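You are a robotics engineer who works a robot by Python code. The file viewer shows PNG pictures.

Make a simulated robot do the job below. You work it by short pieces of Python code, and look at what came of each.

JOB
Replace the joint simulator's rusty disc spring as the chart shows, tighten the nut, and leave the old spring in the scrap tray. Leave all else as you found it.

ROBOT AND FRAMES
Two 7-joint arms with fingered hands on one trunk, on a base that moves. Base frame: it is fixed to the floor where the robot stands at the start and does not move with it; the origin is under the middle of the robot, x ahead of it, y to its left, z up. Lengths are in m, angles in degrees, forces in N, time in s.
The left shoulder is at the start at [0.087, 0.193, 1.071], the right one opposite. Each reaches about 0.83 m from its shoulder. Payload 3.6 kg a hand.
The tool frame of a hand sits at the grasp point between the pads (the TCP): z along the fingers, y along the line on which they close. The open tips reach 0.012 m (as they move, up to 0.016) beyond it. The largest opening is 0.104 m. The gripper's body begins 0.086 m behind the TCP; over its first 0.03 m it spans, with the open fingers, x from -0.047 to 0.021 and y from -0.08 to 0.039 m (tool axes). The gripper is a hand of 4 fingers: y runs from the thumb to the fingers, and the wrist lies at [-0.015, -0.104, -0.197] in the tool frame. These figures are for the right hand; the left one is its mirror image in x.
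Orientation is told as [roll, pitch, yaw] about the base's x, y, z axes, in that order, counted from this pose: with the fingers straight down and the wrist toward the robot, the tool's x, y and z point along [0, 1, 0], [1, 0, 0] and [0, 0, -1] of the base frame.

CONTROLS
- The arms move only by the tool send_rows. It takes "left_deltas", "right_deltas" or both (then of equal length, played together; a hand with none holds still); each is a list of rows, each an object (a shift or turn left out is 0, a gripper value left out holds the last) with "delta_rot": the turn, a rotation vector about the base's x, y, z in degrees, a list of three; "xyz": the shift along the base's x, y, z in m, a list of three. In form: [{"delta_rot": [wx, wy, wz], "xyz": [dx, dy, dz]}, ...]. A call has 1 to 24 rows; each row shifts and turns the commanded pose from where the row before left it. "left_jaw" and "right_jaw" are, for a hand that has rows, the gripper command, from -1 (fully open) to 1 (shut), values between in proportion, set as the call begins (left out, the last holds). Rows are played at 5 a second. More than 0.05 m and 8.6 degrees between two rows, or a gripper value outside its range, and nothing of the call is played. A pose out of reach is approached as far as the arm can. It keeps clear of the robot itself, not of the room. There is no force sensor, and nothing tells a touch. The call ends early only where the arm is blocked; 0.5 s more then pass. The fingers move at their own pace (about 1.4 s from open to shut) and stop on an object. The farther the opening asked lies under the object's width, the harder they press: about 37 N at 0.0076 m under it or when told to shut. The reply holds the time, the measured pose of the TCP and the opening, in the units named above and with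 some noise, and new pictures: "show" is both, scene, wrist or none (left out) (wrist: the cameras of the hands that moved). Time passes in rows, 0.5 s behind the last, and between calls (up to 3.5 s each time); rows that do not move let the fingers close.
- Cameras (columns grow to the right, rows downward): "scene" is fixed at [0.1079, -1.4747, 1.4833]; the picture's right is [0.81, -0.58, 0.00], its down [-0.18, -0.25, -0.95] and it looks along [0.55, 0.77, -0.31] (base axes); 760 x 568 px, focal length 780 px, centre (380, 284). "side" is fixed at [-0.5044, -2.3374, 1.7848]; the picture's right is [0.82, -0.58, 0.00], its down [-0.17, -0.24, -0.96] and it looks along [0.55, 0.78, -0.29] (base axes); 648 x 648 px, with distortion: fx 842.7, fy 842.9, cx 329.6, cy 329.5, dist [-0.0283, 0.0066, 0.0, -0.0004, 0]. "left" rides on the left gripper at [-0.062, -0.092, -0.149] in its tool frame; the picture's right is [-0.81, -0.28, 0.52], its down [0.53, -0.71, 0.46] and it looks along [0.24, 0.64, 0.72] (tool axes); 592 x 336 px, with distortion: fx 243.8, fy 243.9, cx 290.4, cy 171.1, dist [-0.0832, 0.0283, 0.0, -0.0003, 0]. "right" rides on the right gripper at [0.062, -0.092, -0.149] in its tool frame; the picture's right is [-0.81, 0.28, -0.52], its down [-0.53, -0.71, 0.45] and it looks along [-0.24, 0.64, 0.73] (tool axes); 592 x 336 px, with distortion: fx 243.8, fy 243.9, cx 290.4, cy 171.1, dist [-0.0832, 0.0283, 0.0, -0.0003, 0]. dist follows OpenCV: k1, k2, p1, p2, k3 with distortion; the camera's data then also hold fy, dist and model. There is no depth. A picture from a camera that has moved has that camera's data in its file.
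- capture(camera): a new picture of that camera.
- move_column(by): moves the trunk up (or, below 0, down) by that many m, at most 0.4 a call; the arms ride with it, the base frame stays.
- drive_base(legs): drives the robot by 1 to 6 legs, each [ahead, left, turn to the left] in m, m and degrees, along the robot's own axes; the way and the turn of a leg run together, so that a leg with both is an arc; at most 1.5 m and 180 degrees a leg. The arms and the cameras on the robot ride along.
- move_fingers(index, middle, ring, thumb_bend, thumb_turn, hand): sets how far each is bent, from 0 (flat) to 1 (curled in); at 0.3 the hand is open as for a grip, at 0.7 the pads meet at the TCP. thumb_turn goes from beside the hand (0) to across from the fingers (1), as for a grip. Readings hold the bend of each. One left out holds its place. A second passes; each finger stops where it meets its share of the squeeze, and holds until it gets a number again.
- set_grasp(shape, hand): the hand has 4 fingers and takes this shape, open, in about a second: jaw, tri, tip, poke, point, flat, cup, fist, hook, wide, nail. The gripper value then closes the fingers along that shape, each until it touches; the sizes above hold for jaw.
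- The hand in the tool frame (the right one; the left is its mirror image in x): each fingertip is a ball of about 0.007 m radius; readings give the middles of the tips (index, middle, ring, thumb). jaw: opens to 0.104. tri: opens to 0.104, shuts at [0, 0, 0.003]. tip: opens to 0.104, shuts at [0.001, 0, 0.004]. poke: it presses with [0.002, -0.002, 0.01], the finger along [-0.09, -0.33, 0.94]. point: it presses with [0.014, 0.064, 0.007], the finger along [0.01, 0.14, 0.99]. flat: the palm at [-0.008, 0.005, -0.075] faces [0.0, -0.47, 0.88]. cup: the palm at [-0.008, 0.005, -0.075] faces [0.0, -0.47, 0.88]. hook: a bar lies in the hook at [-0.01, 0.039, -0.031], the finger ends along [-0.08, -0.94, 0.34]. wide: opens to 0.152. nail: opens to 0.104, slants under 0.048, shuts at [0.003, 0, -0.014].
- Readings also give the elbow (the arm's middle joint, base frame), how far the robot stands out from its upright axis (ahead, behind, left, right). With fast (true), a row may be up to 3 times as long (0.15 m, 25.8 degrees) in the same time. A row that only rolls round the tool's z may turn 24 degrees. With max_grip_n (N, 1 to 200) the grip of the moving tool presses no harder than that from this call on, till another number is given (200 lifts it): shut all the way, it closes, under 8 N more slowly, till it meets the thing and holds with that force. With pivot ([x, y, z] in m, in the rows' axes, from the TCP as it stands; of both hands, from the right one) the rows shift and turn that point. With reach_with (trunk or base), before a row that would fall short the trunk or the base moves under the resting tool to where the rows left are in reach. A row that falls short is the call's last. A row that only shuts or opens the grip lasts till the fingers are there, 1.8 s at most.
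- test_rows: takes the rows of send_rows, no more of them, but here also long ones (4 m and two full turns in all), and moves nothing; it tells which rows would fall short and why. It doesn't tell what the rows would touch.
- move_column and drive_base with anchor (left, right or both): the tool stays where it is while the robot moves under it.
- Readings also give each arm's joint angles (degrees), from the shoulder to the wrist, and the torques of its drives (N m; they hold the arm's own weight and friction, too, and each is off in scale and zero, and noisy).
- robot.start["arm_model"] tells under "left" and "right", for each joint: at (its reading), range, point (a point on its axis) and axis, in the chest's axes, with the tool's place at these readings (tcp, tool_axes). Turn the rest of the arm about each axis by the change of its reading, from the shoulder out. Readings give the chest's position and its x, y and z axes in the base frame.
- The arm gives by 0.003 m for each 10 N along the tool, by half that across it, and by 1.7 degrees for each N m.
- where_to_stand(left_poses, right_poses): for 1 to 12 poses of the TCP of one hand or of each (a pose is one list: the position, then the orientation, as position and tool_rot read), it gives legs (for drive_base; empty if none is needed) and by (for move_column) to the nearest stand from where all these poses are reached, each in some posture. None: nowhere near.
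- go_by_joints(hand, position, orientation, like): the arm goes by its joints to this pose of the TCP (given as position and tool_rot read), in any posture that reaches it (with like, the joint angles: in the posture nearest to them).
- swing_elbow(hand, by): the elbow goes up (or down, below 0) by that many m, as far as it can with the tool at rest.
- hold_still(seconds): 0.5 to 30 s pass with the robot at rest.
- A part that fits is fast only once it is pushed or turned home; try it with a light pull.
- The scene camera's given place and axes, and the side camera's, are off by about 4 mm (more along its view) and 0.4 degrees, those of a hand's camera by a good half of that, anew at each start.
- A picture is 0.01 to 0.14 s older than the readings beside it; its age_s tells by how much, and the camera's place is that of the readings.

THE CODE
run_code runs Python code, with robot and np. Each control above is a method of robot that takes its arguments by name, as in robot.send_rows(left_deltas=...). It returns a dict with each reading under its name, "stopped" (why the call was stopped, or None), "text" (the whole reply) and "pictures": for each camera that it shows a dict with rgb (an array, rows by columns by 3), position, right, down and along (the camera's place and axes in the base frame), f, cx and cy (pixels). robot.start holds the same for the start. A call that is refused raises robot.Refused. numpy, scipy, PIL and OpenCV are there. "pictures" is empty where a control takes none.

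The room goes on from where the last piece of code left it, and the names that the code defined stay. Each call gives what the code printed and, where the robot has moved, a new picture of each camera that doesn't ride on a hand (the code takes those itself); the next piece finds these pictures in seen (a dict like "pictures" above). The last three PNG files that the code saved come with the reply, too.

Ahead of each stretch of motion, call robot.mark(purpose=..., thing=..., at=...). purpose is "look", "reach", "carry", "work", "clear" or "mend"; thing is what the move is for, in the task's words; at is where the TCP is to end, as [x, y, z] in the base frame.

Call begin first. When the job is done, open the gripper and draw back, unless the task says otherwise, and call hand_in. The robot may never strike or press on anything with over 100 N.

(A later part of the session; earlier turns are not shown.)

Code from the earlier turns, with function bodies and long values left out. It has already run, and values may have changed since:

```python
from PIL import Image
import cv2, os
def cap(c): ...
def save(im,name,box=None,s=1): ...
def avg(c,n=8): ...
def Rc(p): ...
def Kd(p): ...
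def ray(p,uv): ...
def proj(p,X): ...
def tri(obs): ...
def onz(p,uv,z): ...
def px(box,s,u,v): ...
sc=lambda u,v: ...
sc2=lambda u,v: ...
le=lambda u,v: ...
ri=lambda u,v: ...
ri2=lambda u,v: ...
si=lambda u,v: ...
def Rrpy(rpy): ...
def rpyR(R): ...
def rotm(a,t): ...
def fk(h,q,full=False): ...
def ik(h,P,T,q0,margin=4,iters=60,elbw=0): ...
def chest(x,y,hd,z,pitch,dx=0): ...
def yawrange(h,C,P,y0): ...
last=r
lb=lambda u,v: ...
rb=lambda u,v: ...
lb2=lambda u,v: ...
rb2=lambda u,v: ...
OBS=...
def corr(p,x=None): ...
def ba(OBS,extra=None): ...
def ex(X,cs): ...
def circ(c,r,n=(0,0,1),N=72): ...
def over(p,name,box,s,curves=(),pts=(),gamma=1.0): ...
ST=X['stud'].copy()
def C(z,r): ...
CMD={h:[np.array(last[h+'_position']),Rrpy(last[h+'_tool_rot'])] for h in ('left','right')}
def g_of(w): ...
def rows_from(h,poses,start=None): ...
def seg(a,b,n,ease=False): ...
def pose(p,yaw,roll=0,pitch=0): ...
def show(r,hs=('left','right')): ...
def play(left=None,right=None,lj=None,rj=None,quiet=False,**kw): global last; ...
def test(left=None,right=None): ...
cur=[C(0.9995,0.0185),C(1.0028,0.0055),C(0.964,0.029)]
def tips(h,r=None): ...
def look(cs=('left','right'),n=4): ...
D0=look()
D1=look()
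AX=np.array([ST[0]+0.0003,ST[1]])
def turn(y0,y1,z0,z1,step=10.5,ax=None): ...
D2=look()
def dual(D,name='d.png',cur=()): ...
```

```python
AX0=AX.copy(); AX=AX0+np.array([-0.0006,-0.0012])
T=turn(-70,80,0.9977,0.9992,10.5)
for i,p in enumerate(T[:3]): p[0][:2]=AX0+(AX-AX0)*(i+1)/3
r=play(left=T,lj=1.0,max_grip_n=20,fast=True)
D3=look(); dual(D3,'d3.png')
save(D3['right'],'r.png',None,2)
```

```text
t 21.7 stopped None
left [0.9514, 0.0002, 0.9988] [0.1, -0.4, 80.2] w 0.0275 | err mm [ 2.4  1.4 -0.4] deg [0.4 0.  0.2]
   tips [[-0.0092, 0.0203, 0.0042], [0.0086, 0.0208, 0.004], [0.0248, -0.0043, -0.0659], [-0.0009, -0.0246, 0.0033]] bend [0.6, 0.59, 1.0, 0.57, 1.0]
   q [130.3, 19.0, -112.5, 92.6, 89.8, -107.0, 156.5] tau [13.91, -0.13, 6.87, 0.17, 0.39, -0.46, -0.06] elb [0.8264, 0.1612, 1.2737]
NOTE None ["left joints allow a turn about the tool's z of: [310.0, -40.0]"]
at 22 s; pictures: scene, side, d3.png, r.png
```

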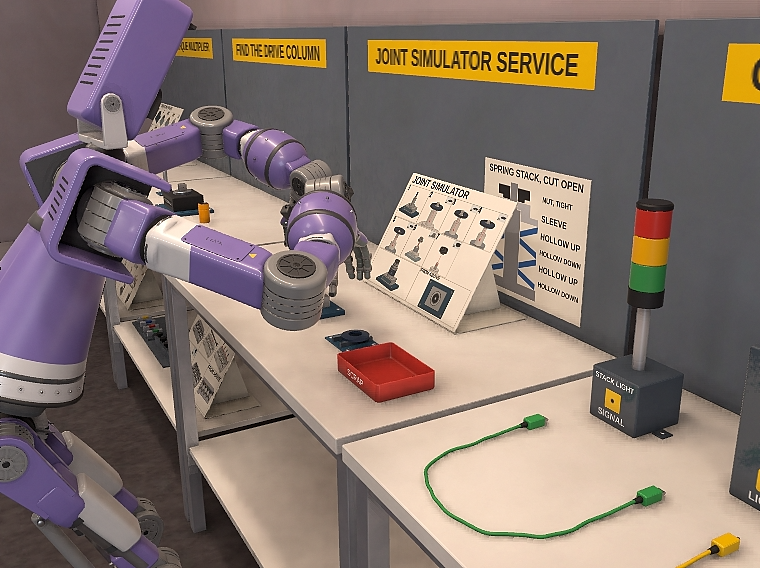

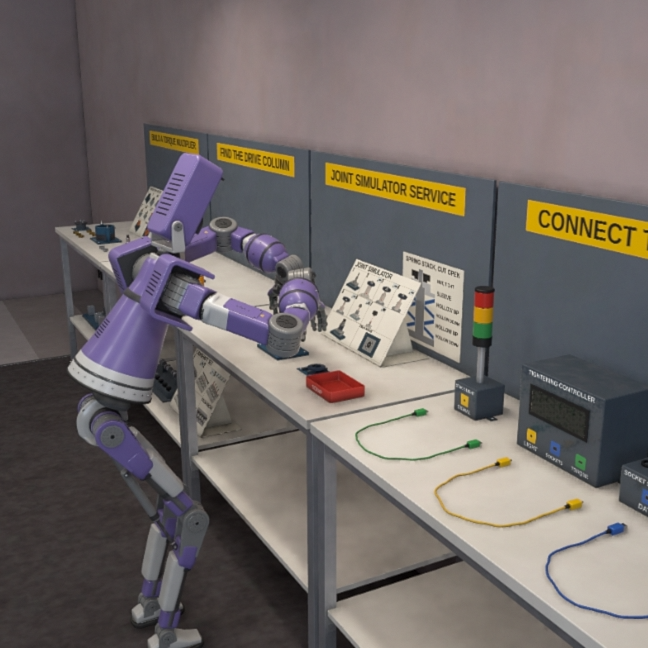

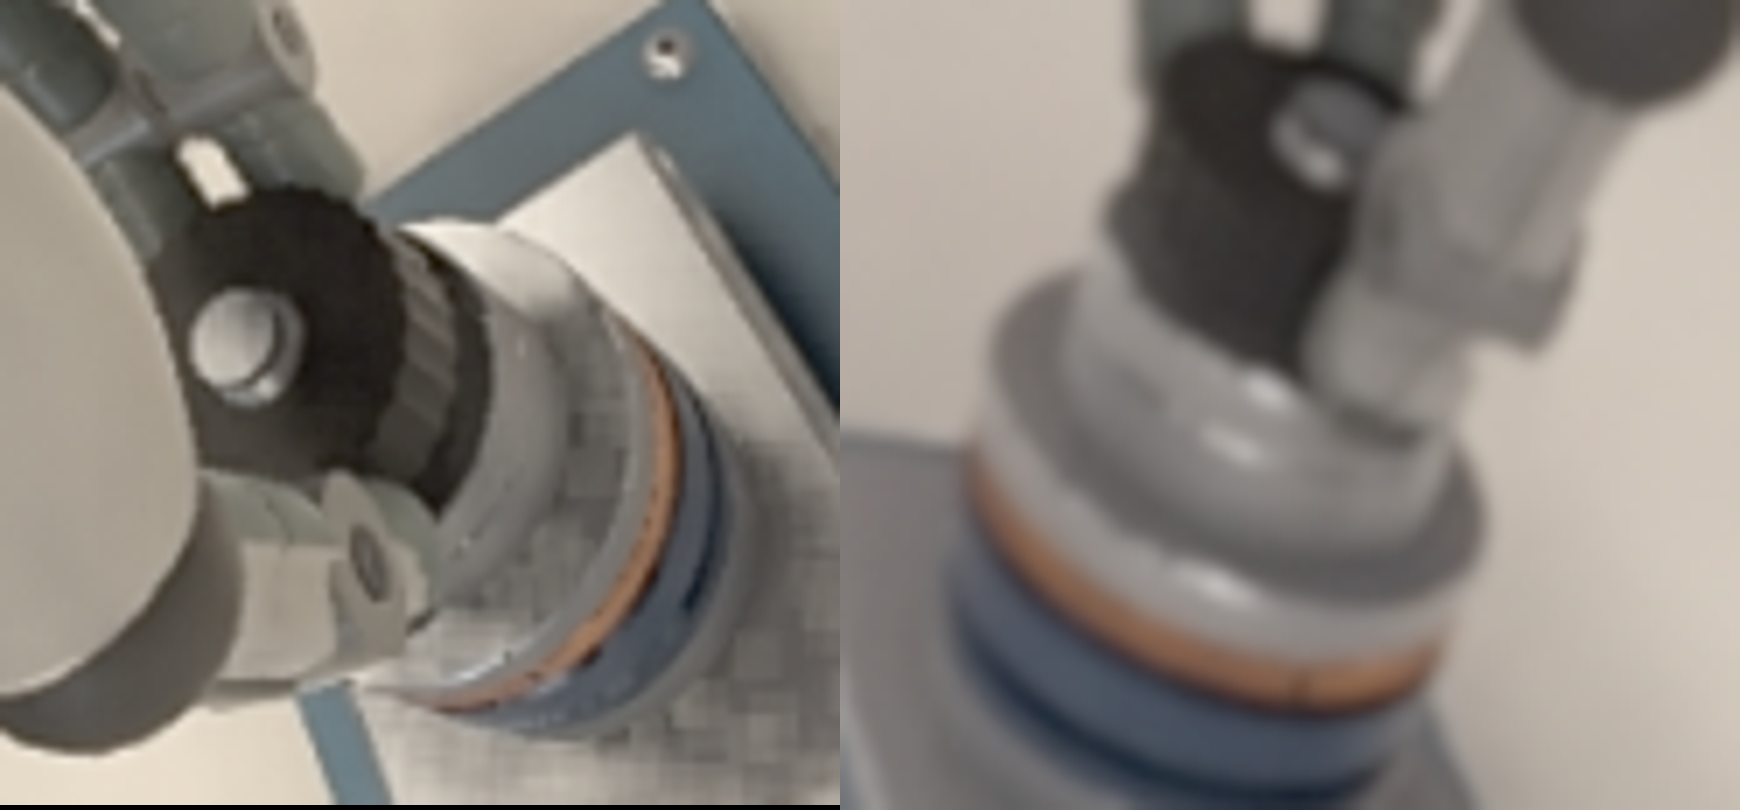

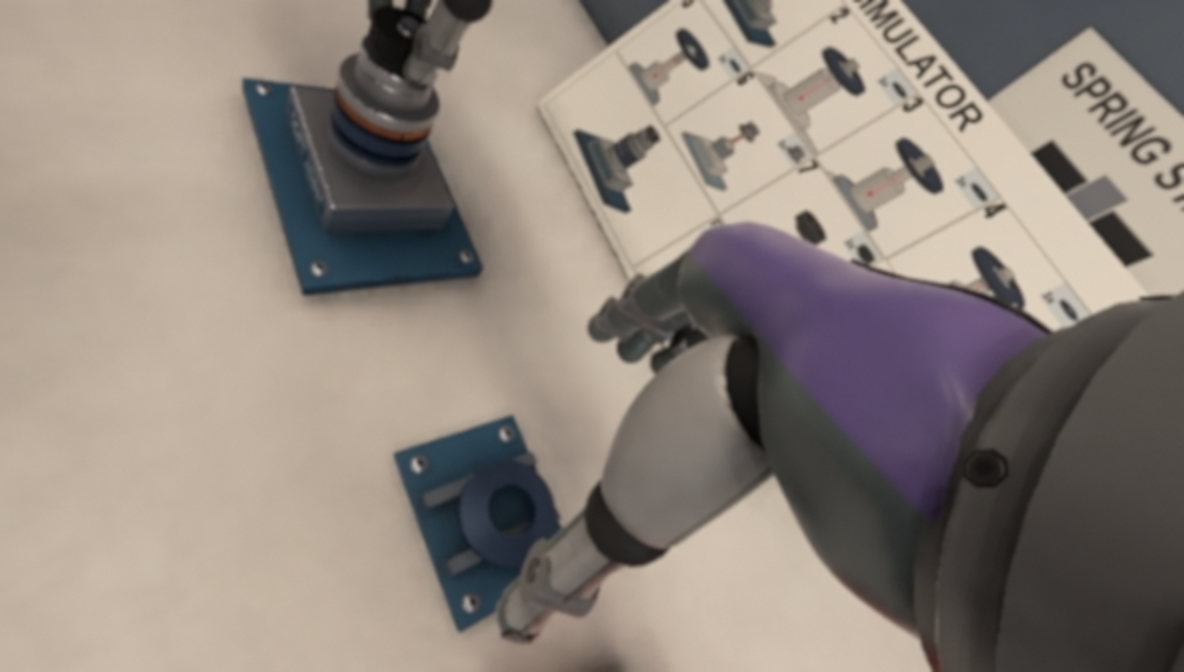

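```python
def gray(p): return (p['rgb'].mean(2)).astype('float32')
def reg(p,ref,box=(115,60,245,150)):
    a=gray(ref)[box[1]:box[3],box[0]:box[2]]; b=gray(p)[box[1]:box[3],box[0]:box[2]]
    W=np.eye(2,3,dtype='float32')
    cc,W=cv2.findTransformECC(a,b,W,cv2.MOTION_TRANSLATION,(3,100,1e-6),None,1)
    return W[:,2]
def aligned(p,ref):
    t=reg(p,ref); M=np.array([[1,0,-t[0]],[0,1,-t[1]]],'float32')
    q=dict(ref); q['rgb']=cv2.warpAffine(p['rgb'].astype('float32'),M,(592,336),flags=cv2.INTER_CUBIC); return q
ims=[]
for D in (D0,D2,D3):
    print(reg(D['right'],D0['right']))
    ims.append(over(aligned(D['right'],D0['right']),None,(175,0,228,50),11,[C(0.9985,0.018),C(1.0028,0.0055)],gamma=0.55))
Image.fromarray(np.hstack(ims)).save('r.png')
ims=[over(D['left'],None,(272,195,325,240),11,gamma=0.55) for D in (D1,D2,D3)]
Image.fromarray(np.hstack(ims)).save('l.png')
p=corr(D3['left']); print(proj(p,[[.95,0,1.0],[.95,0,1.001]]),proj(corr(D0['right']),[[.95,0,1.0],[.95,0,1.001]]))
```

```text
[ 0.00000002 -0.00000002]
[0.537031   0.15443598]
[ 1.2195306 -0.5768423]
[[292.79190836 218.02599589]
 [292.09957514 217.59758904]] [[201.26575841  17.85768081]
 [201.51066705  17.04019858]]
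at 22 s; pictures: r.png, l.png
```

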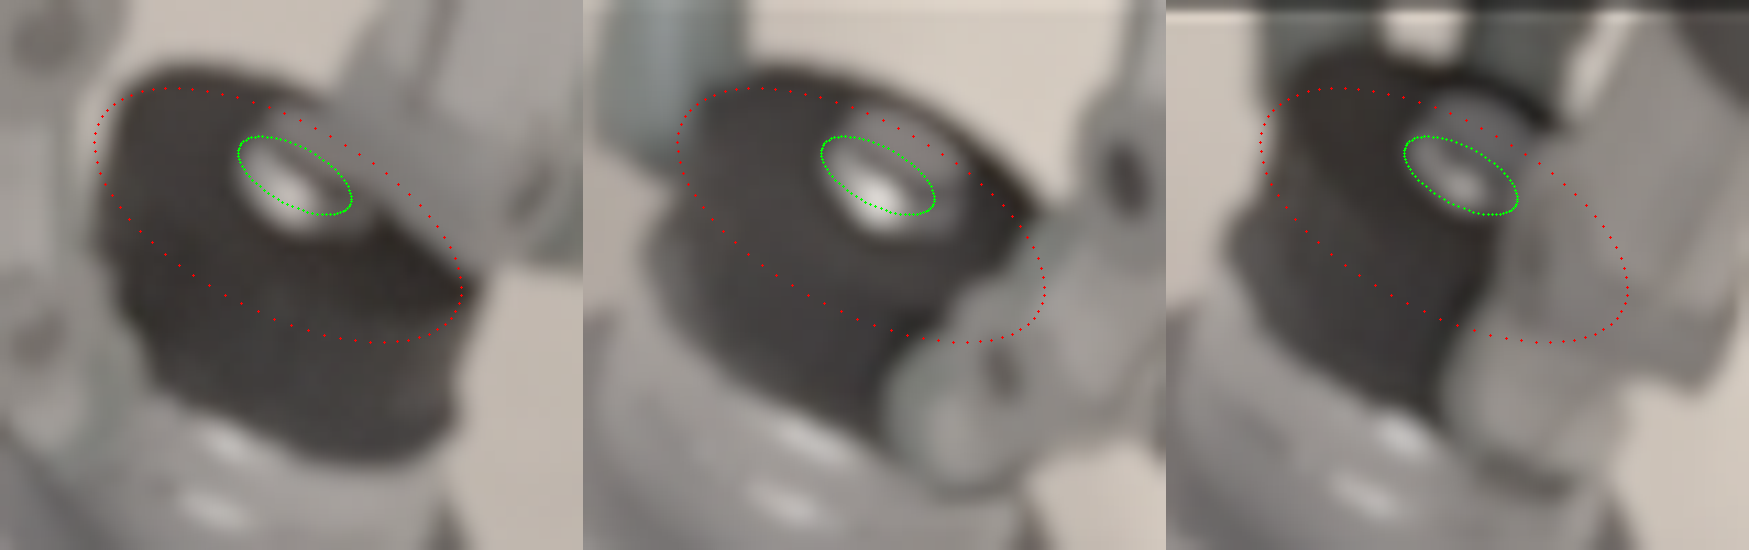

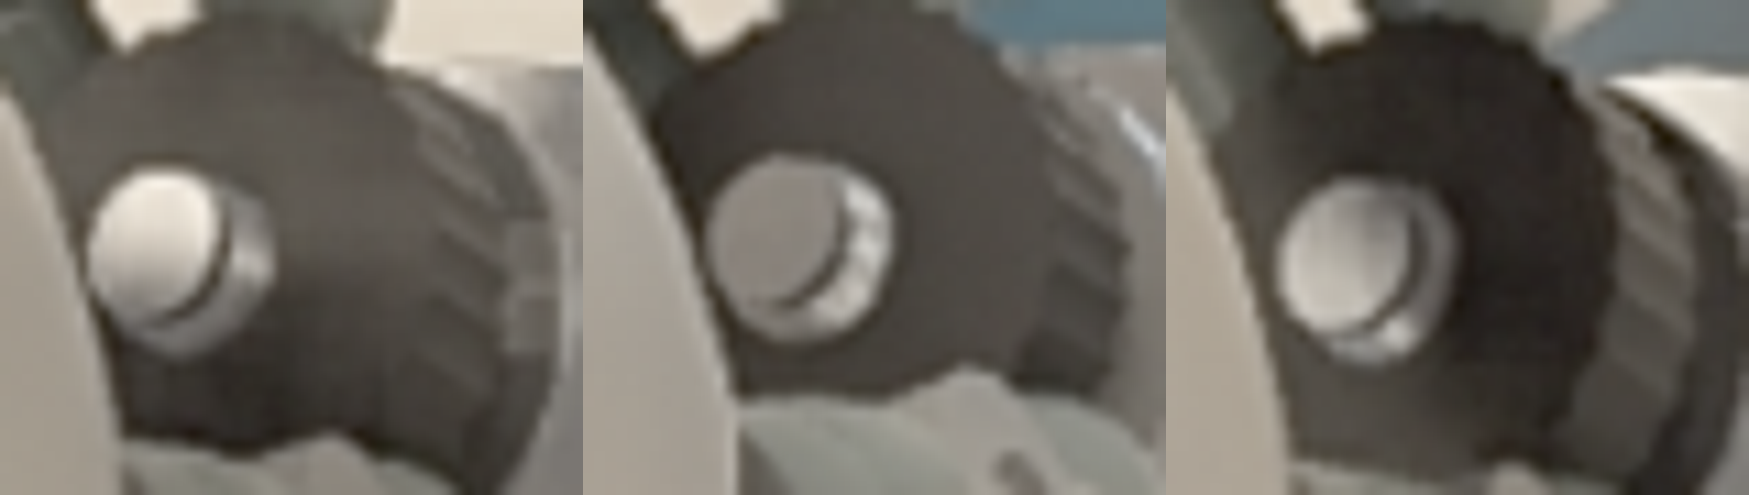

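```python
for D,uv in ((D1,(153,245)),(D2,(776-583,230)),(D3,(1345-1166,262))):
    p=corr(D['left']); print([onz(p,px((272,195),11,*uv),z).round(4) for z in (1.003,1.005)])
AX=AX0+np.array([-0.0003,-0.0006])
YA,YB=-160,80
def cur_yaw(h='left'): return rpyR(CMD[h][1])[2]
def rewind(y0,y1,z,w=0.054):
    z0=CMD['left'][0][2]
    return play(left=[CMD['left']]+turn(y0,y1,z0,z,21),lj=g_of(w),fast=True,quiet=True)
def stroke(y0,y1,dz,grip=20,step=15):
    z0=CMD['left'][0][2]
    return play(left=[CMD['left']]+turn(y0,y1,z0,z0+dz,step),lj=1.0,max_grip_n=grip,fast=True,quiet=True)
_play=play
def play(*a,**k):
    import io,contextlib
    buf=io.StringIO()
    with contextlib.redirect_stdout(buf): r=_play(*a,**k)
    for l in buf.getvalue().split('\n'):
        if l and not (l.startswith('NOTE None') and 'joints allow a turn' in l and l.count('", "')<=1 and l.count("', ")==0): print(l)
    return r
r=rewind(YB,YA,0.9986); show(r,['left']); E1=look()
r=stroke(YA,YB,0.0025); show(r,['left']); E2=look()
def strip(Ds,name='r.png'):
    a=np.hstack([over(aligned(D['right'],D0['right']),None,(172,0,232,56),7,[C(0.9985,0.018)],gamma=0.55) for D in Ds])
    b=np.hstack([over(D['left'],None,(268,188,328,244),7,gamma=0.55) for D in Ds])
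    Image.fromarray(np.vstack([a,b])).save(name)
strip([D1,D3,E1,E2])
```

```text
[array([ 0.9508, -0.0021,  1.003 ]), array([ 0.9517, -0.0008,  1.005 ])]
[array([ 0.9509, -0.0013,  1.003 ]), array([ 0.9497, -0.0003,  1.005 ])]
[array([0.9474, 0.0006, 1.003 ]), array([ 0.9481, -0.0008,  1.005 ])]
t 26.1 stopped None
left [0.9491, 0.0004, 0.998] [0.4, -0.2, -160.0] w 0.0542 | err mm [-0.2  1.  -0.6] deg [-0.4  0.1  0. ]
   tips [[-0.0087, 0.0358, 0.0042], [0.0092, 0.0341, 0.0037], [0.0251, -0.0077, -0.0567], [0.0, -0.0353, 0.0027]] bend [0.49, 0.49, 0.95, 0.49, 1.0]
   q [117.8, 27.0, -98.4, 63.3, 129.2, -101.1, -114.6] tau [15.62, -0.39, 6.04, 0.61, 0.67, -0.46, 0.02] elb [0.8224, 0.2018, 1.2181]
t 31.2 stopped None
left [0.9505, 0.0001, 1.0014] [0.4, -0.2, 80.1] w 0.0266 | err mm [1.2 0.7 0.3] deg [0.3 0.4 0.1]
   tips [[-0.0093, 0.0207, 0.0045], [0.009, 0.0212, 0.0039], [0.0246, -0.004, -0.0663], [0.0012, -0.0235, 0.0031]] bend [0.59, 0.59, 1.0, 0.58, 1.0]
   q [133.0, 17.2, -118.0, 92.1, 93.3, -102.4, 156.0] tau [15.88, -0.06, 6.67, -1.33, -0.86, -1.1, 0.07] elb [0.8176, 0.1524, 1.2961]
at 31 s; pictures: scene, side, r.png
```

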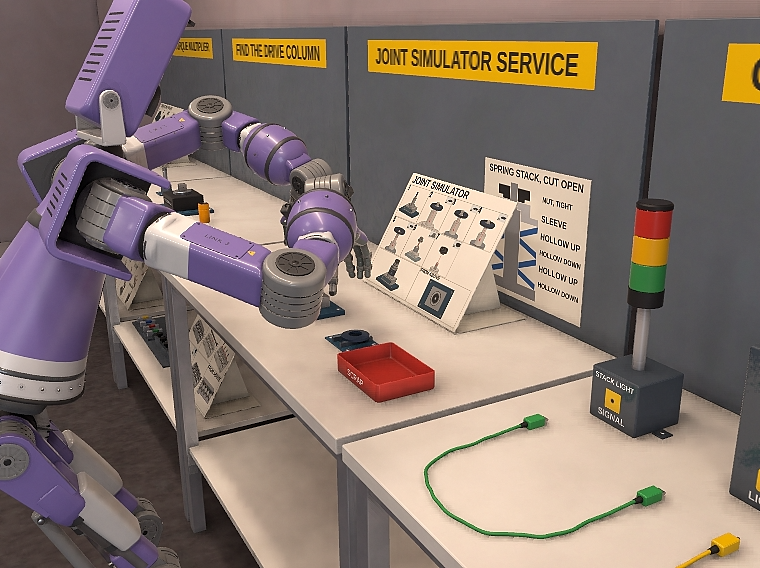

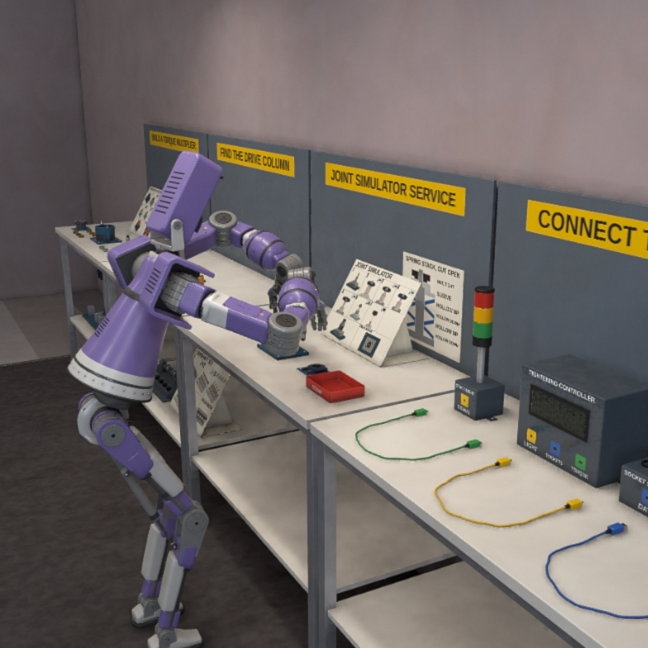

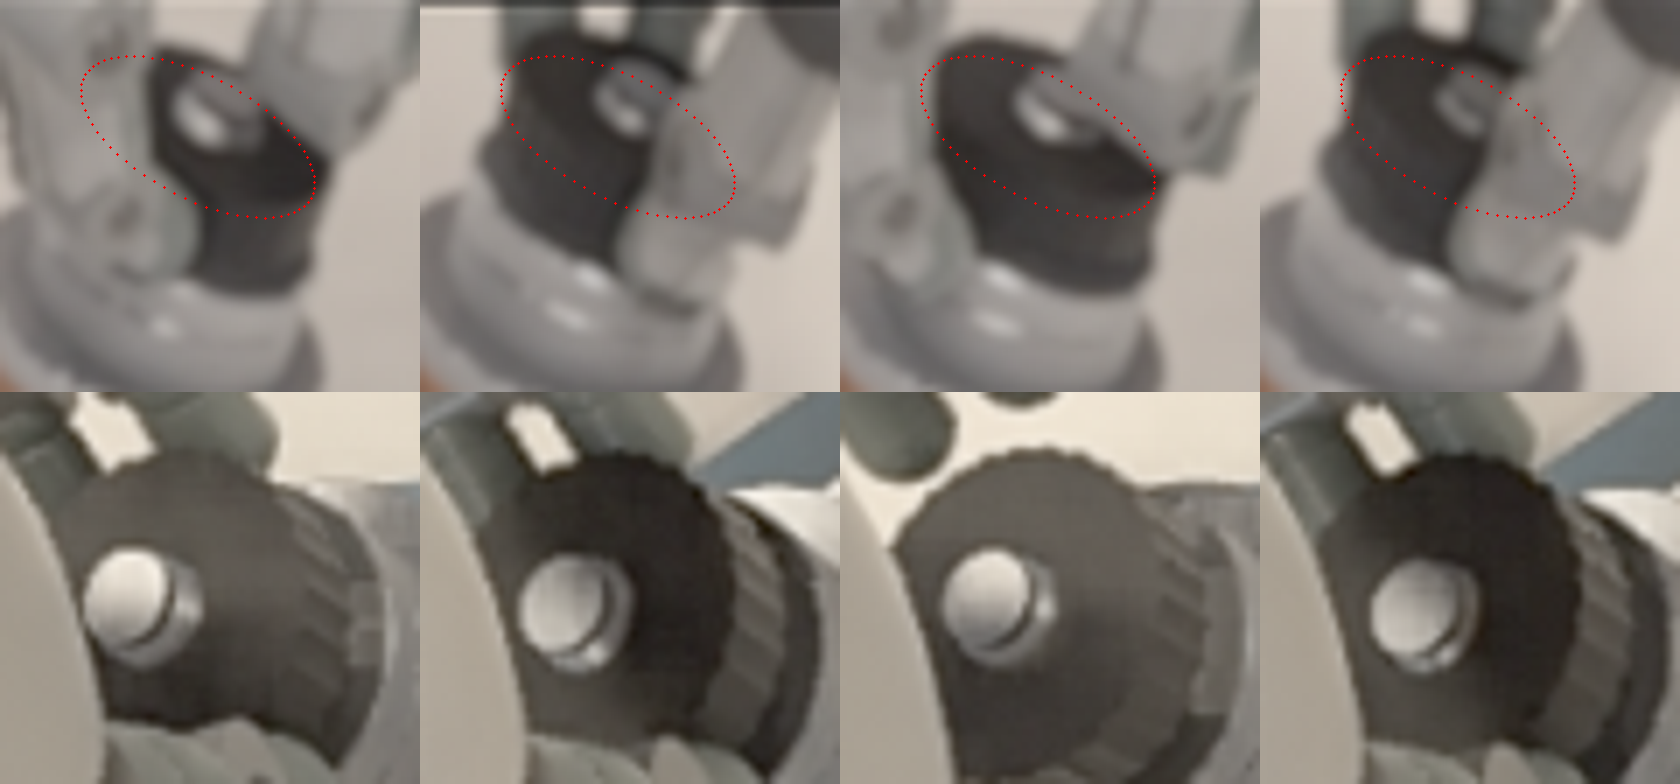

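```python
TURNED=480
t=test(left=turn(80,-190,1.0011,0.9995,21))
YA=-190 if 'every row' in t else -160
Es=[]
znut=0.9972+0.0022
for k in range(2):
    r=rewind(YB,YA,znut); show(r,['left']); Es.append(look())
    r=stroke(YA,YB,0.0030); show(r,['left']); Es.append(look()); TURNED+=YB-YA; znut+=(YB-YA)/360*0.00175
    if r['stopped']: break
strip(Es); print(TURNED)
```

```text
every row is in reach
left fingertips at the last pose, as now bent (base frame): [[0.931, 0.013, 0.997], [0.928, -0.005, 0.997], [0.95, -0.025, 1.067], [0.974, -0.005, 0.998]]
t 35.9 stopped None
left [0.95, 0.001, 1.0001] [0.4, -0.3, 170.0] w 0.0541 | err mm [0.7 1.6 0.7] deg [-0.3  0.4  0. ]
   tips [[-0.0093, 0.0342, 0.0044], [0.0083, 0.035, 0.0042], [0.0246, -0.007, -0.0557], [0.0002, -0.0353, 0.0028]] bend [0.49, 0.49, 0.95, 0.5, 1.0]
   q [117.4, 18.4, -101.0, 57.4, 121.1, -113.2, -140.8] tau [16.18, 0.41, 5.89, 0.36, 0.47, -0.86, -0.03] elb [0.8305, 0.155, 1.225]
t 41.2 stopped None
left [0.9502, 0.0001, 1.0032] [0.1, -0.1, 80.4] w 0.0285 | err mm [0.9 0.7 0.8] deg [0.1 0.1 0.4]
   tips [[-0.0093, 0.0207, 0.004], [0.0089, 0.021, 0.0033], [0.0251, -0.004, -0.0657], [0.001, -0.0245, 0.0029]] bend [0.59, 0.59, 1.0, 0.58, 1.0]
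   q [132.7, 17.3, -118.0, 92.0, 93.3, -102.1, 156.1] tau [13.91, 0.62, 5.65, -0.11, 0.04, -1.21, -0.06] elb [0.8186, 0.154, 1.2977]
t 45.9 stopped None
left [0.9504, -0.0005, 1.0034] [0.4, -0.2, 169.8] w 0.0538 | err mm [1.1 0.1 2.7] deg [-0.4  0.3 -0.2]
   tips [[-0.0088, 0.0339, 0.0046], [0.0089, 0.0341, 0.0038], [0.0249, -0.0067, -0.0554], [-0.0001, -0.0346, 0.0028]] bend [0.49, 0.49, 0.95, 0.5, 1.0]
   q [118.7, 18.3, -102.0, 57.7, 122.2, -113.2, -140.7] tau [15.71, -0.07, 5.34, 0.06, 0.41, -0.97, 0.04] elb [0.8315, 0.1559, 1.2315]
t 51.5 stopped None
left [0.9496, 0.0008, 1.0063] [0.2, -0.1, 80.5] w 0.0285 | err mm [0.3 1.4 2.6] deg [0.1 0.2 0.5]
   tips [[-0.0086, 0.0205, 0.0033], [0.0088, 0.0197, 0.004], [0.0252, -0.0044, -0.0654], [-0.0023, -0.0236, 0.0028]] bend [0.6, 0.6, 1.0, 0.56, 1.0]
   q [132.7, 17.7, -117.0, 92.3, 93.1, -103.2, 156.0] tau [11.87, 0.15, 4.85, -0.2, 0.12, 0.28, -0.06] elb [0.8184, 0.1564, 1.2959]
1020
at 51 s; pictures: scene, side, r.png
```

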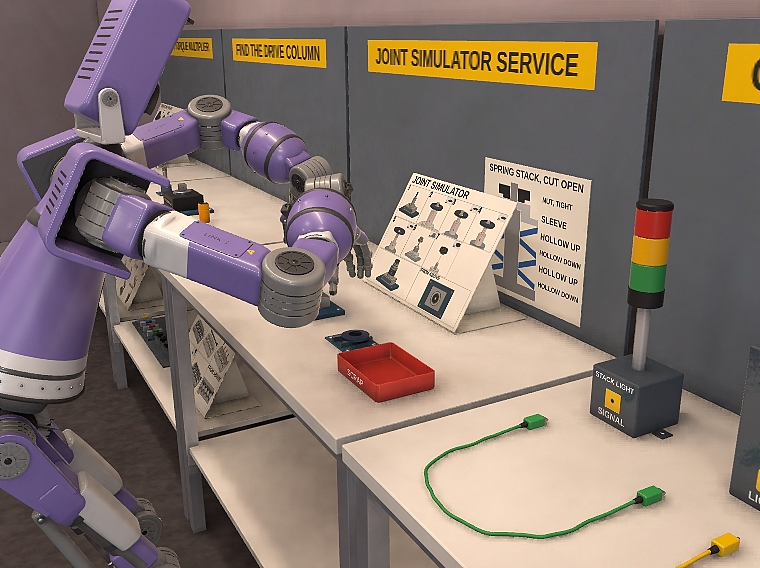

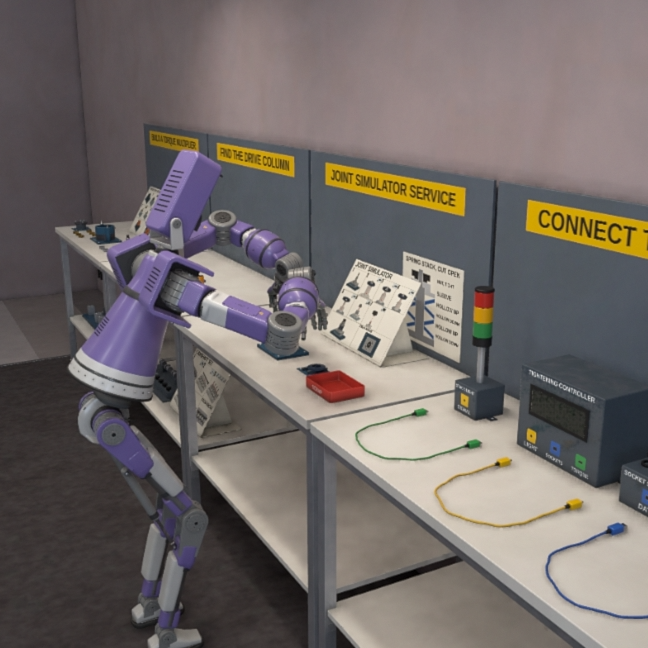

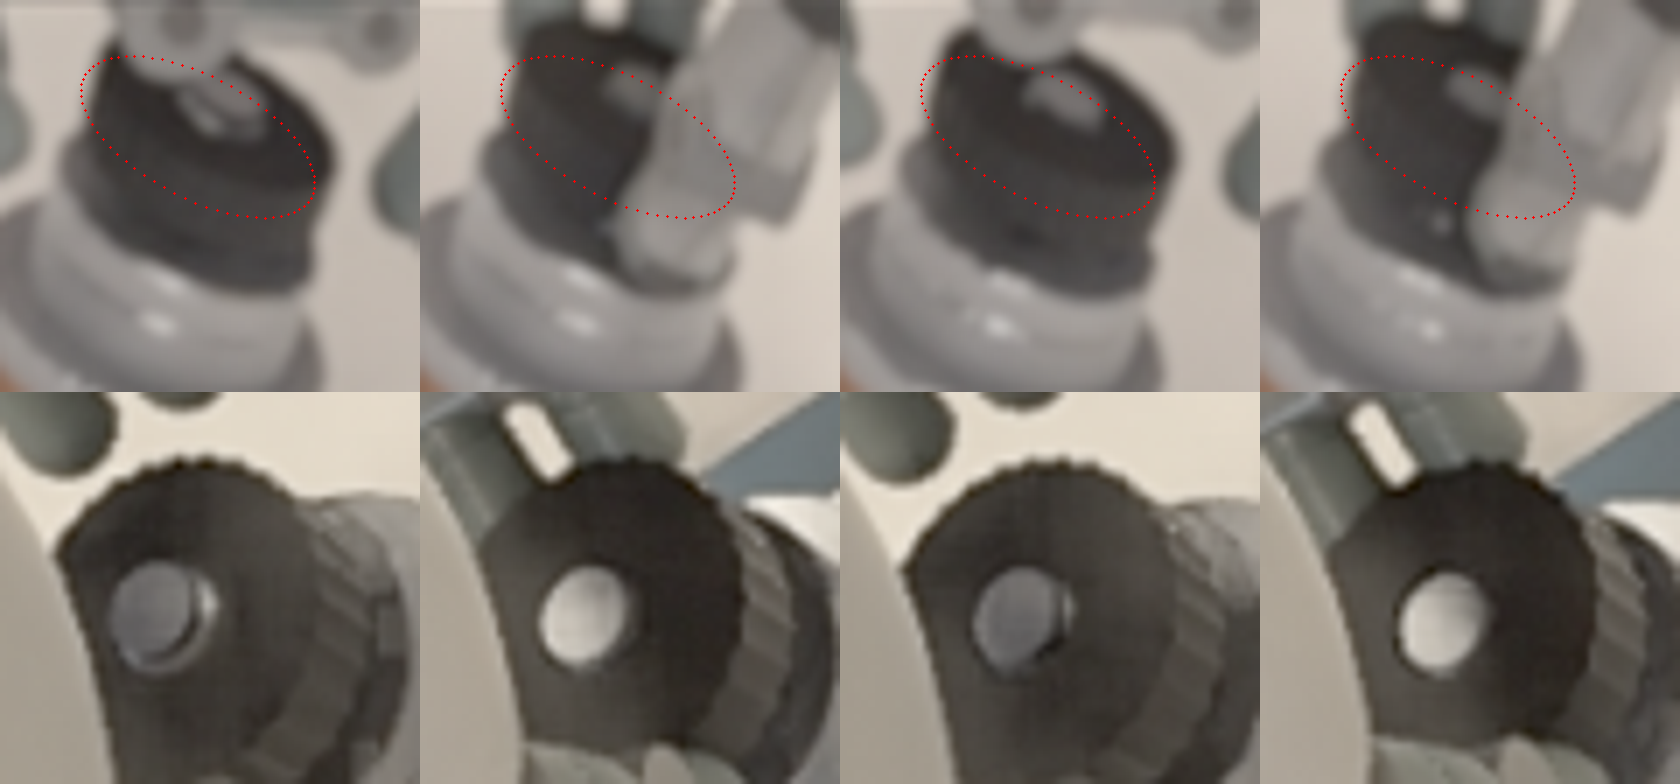

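```python
show(last)
print(last['chest position'],last['robot x, y, heading'],last['trunk travel left (down, up)'])
from scipy.ndimage import map_coordinates
REF=corr(D0['right'])
def nut_h(D,ang=None):
    # height of the knurl's lower/upper edge from the dark silhouette at the nut's right side
    im=aligned(D['right'],D0['right'])['rgb'].mean(2)
    o=REF['position']; d=np.array([0.9505,0.0005])-o[:2]; d/=np.linalg.norm(d); rt=np.array([d[1],-d[0]])
    zs=np.arange(0.985,1.03,0.0002); prof=0
    for rr in (0.0135,0.015,0.0165):
        Xs=np.c_[np.tile(np.array([0.9505,0.0005])+rt*rr,(len(zs),1)),zs]
        uv=proj(REF,Xs); prof=prof+map_coordinates(im,[uv[:,1],uv[:,0]],order=1,mode='nearest')/3
    lo=prof.min(); hi=prof[zs>zs[prof.argmin()]].max(); i=prof.argmin()
    th=lo+0.4*(hi-lo); j=i+np.argmax(prof[i:]>th)
    return zs[j-1]+0.0002*(th-prof[j-1])/(prof[j]-prof[j-1]),int(lo),int(hi)
for D in (D0,E1,Es[0],Es[2]): print(nut_h(D))
def resync(h,k=0.6,r=None):
    r=r or last; CMD[h][0]=CMD[h][0]+k*(np.array(r[h+'_position'])-CMD[h][0])
CMD['left'][0]=CMD['left'][0]+np.array([0.0005,0.0006,0.0018])
AX=np.array([0.9498,-0.0005])
HS=[]
def cyc():
    global znut,TURNED
    r=rewind(YB,YA,znut); e=np.array(r['left_position'])-CMD['left'][0]; Do=look(); h=nut_h(Do); HS.append((TURNED,h[0])); resync('left',0.4)
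    print('open',TURNED,'nut',np.round(h,4),'err',(e*1000).round(1),r['left_joint angles'])
    r=stroke(YA,YB,0.0030); Dg=look(); TURNED+=YB-YA; znut+=(YB-YA)/360*0.00175
    print('  grip',r['left_position'],r['left_width'],r['left_fingertips'][3],r['left_joint torques'],r['stopped'])
    return [Do,Dg]
Es=cyc()+cyc(); strip(Es)
```

```text
t 51.5 stopped None
left [0.9496, 0.0008, 1.0063] [0.2, -0.1, 80.5] w 0.0285 | err mm [0.3 1.4 2.6] deg [0.1 0.2 0.5]
   tips [[-0.0086, 0.0205, 0.0033], [0.0088, 0.0197, 0.004], [0.0252, -0.0044, -0.0654], [-0.0023, -0.0236, 0.0028]] bend [0.6, 0.6, 1.0, 0.56, 1.0]
   q [132.7, 17.7, -117.0, 92.3, 93.1, -103.2, 156.0] tau [11.87, 0.15, 4.85, -0.2, 0.12, 0.28, -0.06] elb [0.8184, 0.1564, 1.2959]
right [0.9087, -0.2294, 1.0073] [-0.1, 0.0, 34.8] w 0.1037 | err mm [-1.3  0.6 -2.7] deg [-0.1 -0.1 -0.2]
   tips [[0.006, 0.0583, 0.0028], [-0.0116, 0.0589, 0.0038], [-0.0275, 0.0585, -0.0002], [0.0004, -0.0595, 0.0021]] bend [0.3, 0.3, 0.3, 0.3, 0.97]
   q [86.0, 49.4, -56.2, 116.5, -112.5, 72.6, -162.6] tau [16.1, 3.09, 7.61, 2.33, -0.04, -0.75, -0.02] elb [0.6419, -0.5021, 1.1234]
[0.476, -0.0636, 1.2193] [0.4339, -0.0581, -7.5] [-0.441, 0.095]
(1.002152203196192, 11, 113)
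(1.002884164275902, 11, 115)
(1.0089010106061558, 12, 144)
(1.0097999732339726, 14, 150)
open 1020 nut [  1.0116  12.     153.    ] err [-0.2  0.4  0.3] [119.0, 18.2, -102.7, 57.5, 122.6, -112.6, -140.9]
  grip [0.9509, -0.0006, 1.0051] 0.028 [0.0014, -0.0236, 0.0027] [15.63, 0.35, 6.49, -1.5, -0.98, -1.62, 0.08] None
open 1290 nut [  1.0128  13.     154.    ] err [1.2 0.1 1.7] [119.1, 18.2, -103.1, 57.5, 122.9, -112.4, -140.8]
  grip [0.9508, -0.0004, 1.0067] 0.0286 [0.0021, -0.0232, 0.0018] [15.37, 0.27, 6.2, -0.88, -0.06, -2.11, 0.01] None
at 72 s; pictures: scene, side, r.png
```

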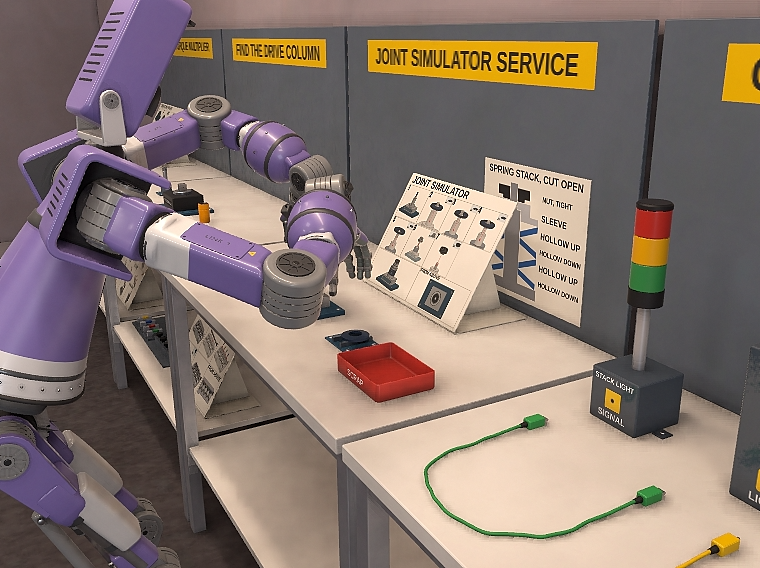

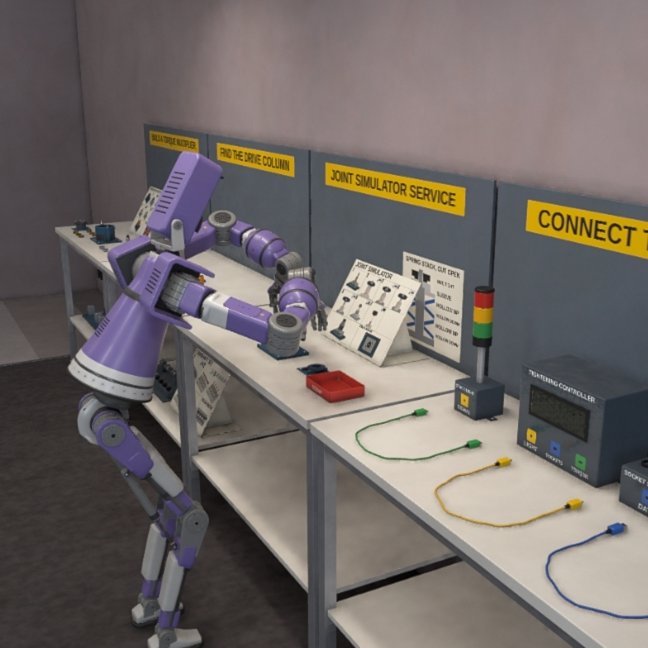

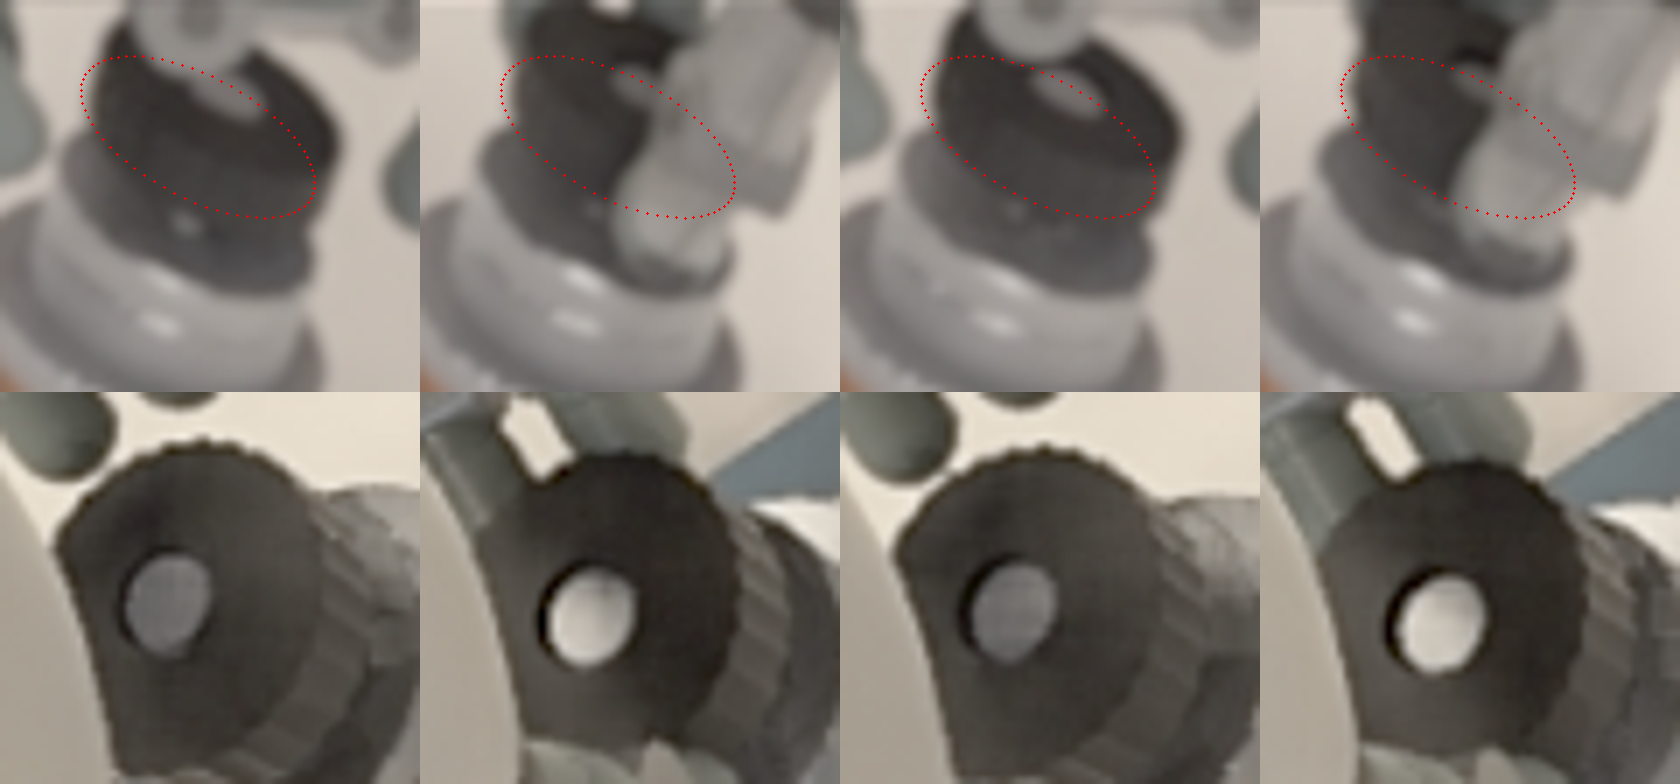

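```python
FREE=False
def cyc():
    global znut,TURNED,FREE
    r=rewind(YB,YA,znut); e=np.array(r['left_position'])-CMD['left'][0]; Do=look(); h=nut_h(Do); HS.append((TURNED,h[0])); resync('left',0.4)
    print('open',TURNED,'nut',np.round(h,4),'rise mm',round(1000*(HS[-1][1]-HS[-2][1]),2),'err',(e*1000).round(1),r['left_joint angles'])
    if HS[-1][1]-HS[-2][1]<0.0006 or r['stopped']:
        FREE=True; return [Do]
    r=stroke(YA,YB,0.0030); Dg=look(); TURNED+=YB-YA; znut+=(YB-YA)/360*0.00175
    print('  grip',r['left_position'],r['left_width'],r['left_fingertips'][3],r['left_joint torques'],r['stopped'])
    return [Do,Dg]
Es=[]
for k in range(2):
    Es+=cyc()
    if FREE: break
strip(Es); print(FREE,TURNED)
```

```text
open 1560 nut [  1.0135  13.     155.    ] rise mm 0.66 err [-0.3  0.   1. ] [118.2, 18.6, -101.2, 57.9, 122.0, -113.1, -140.1]
  grip [0.9502, 0.0003, 1.0092] 0.0283 [0.0001, -0.0227, 0.0038] [14.78, 0.1, 6.43, -0.54, -0.27, -1.19, -0.02] None
open 1830 nut [  1.0136  13.     149.    ] rise mm 0.11 err [0.4 0.4 1.5] [119.6, 18.4, -102.8, 57.8, 123.1, -112.7, -140.3]
True 1830
at 88 s; pictures: scene, side, r.png
```

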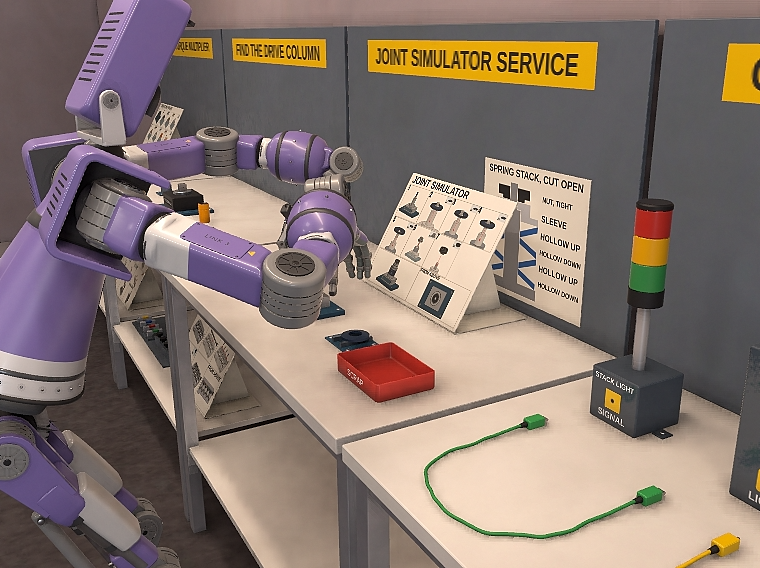

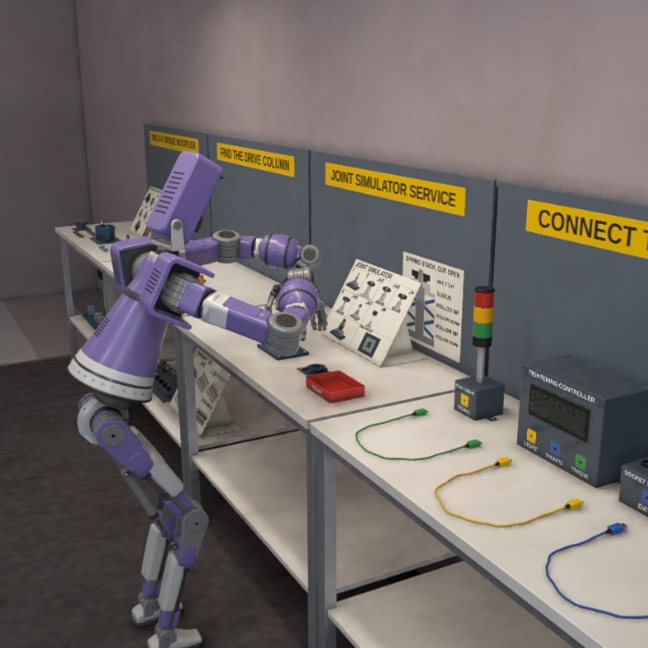

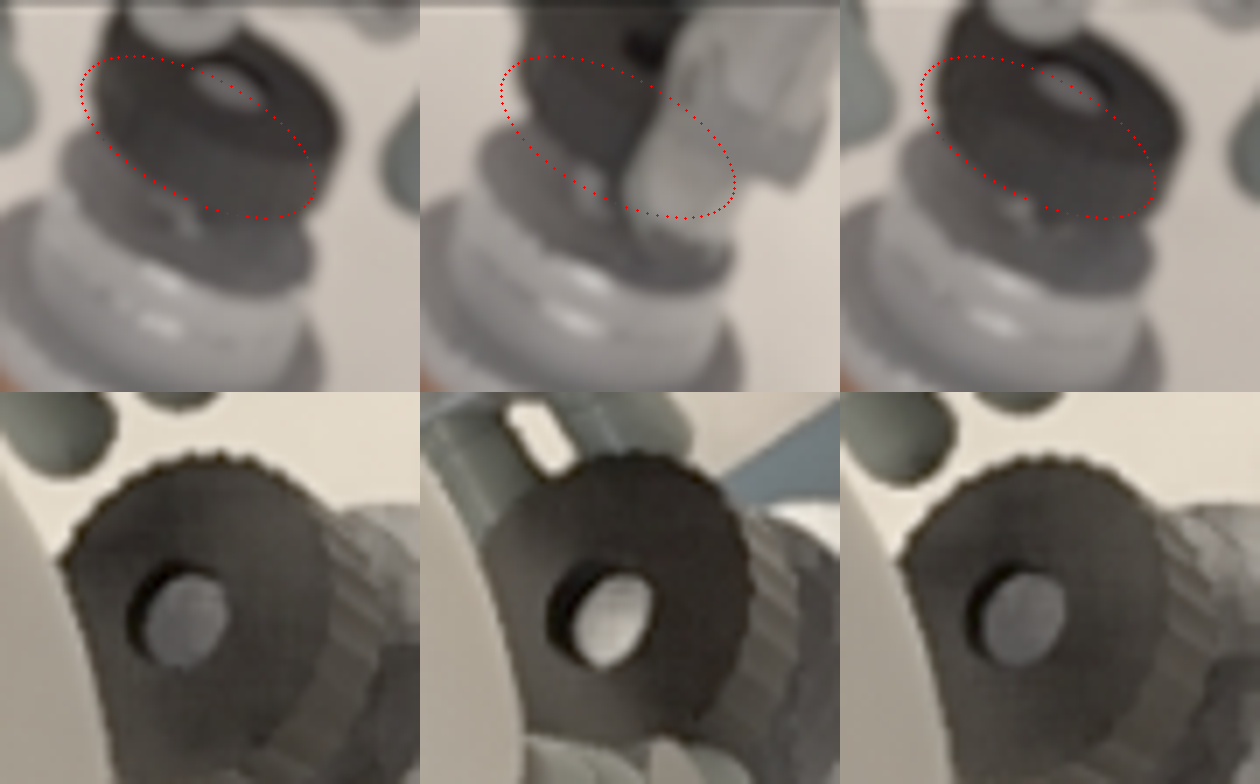

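```python
NUT_ON=[CMD['left'][0].copy(),-190]; print(NUT_ON,last['left_position'])
NUTP=np.array([0.93,0.25,0.8955])
robot.mark(purpose='carry',thing='nut',at=NUTP.tolist())
p0=CMD['left'][0]
r=play(left=[CMD['left']]+[pose(p0+[0,0,dz],-190) for dz in (0.002,0.006,0.012,0.02,0.03)],lj=1.0,max_grip_n=15)
F1=look()
over(F1['left'],'l.png',(255,170,375,285),8,[C(1.005,0.0055)],tips('left'),gamma=0.6)
over(F1['right'],'r.png',(150,0,250,90),10,[C(1.005,0.0055),C(0.984,0.02),C(0.964,0.029)],gamma=0.6)
```

```text
[array([ 0.94996  , -0.00034  ,  1.0065775]), -190] [0.9502, -0.0001, 1.0075]
t 90.2 stopped None
left [0.9509, 0.0006, 1.0356] [0.1, 0.0, 170.5] w 0.0281 | err mm [ 0.9  0.9 -1. ] deg [-0.1  0.   0.5]
   tips [[-0.0087, 0.0209, 0.0044], [0.0087, 0.0211, 0.0037], [0.025, -0.0044, -0.0648], [0.0001, -0.0243, 0.0025]] bend [0.59, 0.6, 1.0, 0.58, 1.0]
   q [123.3, 18.0, -105.3, 57.6, 126.9, -113.9, -140.5] tau [15.52, 0.17, 5.74, -0.39, 0.48, -1.06, 0.0] elb [0.8263, 0.1513, 1.2545]
at 90 s; pictures: scene, side, l.png, r.png
```

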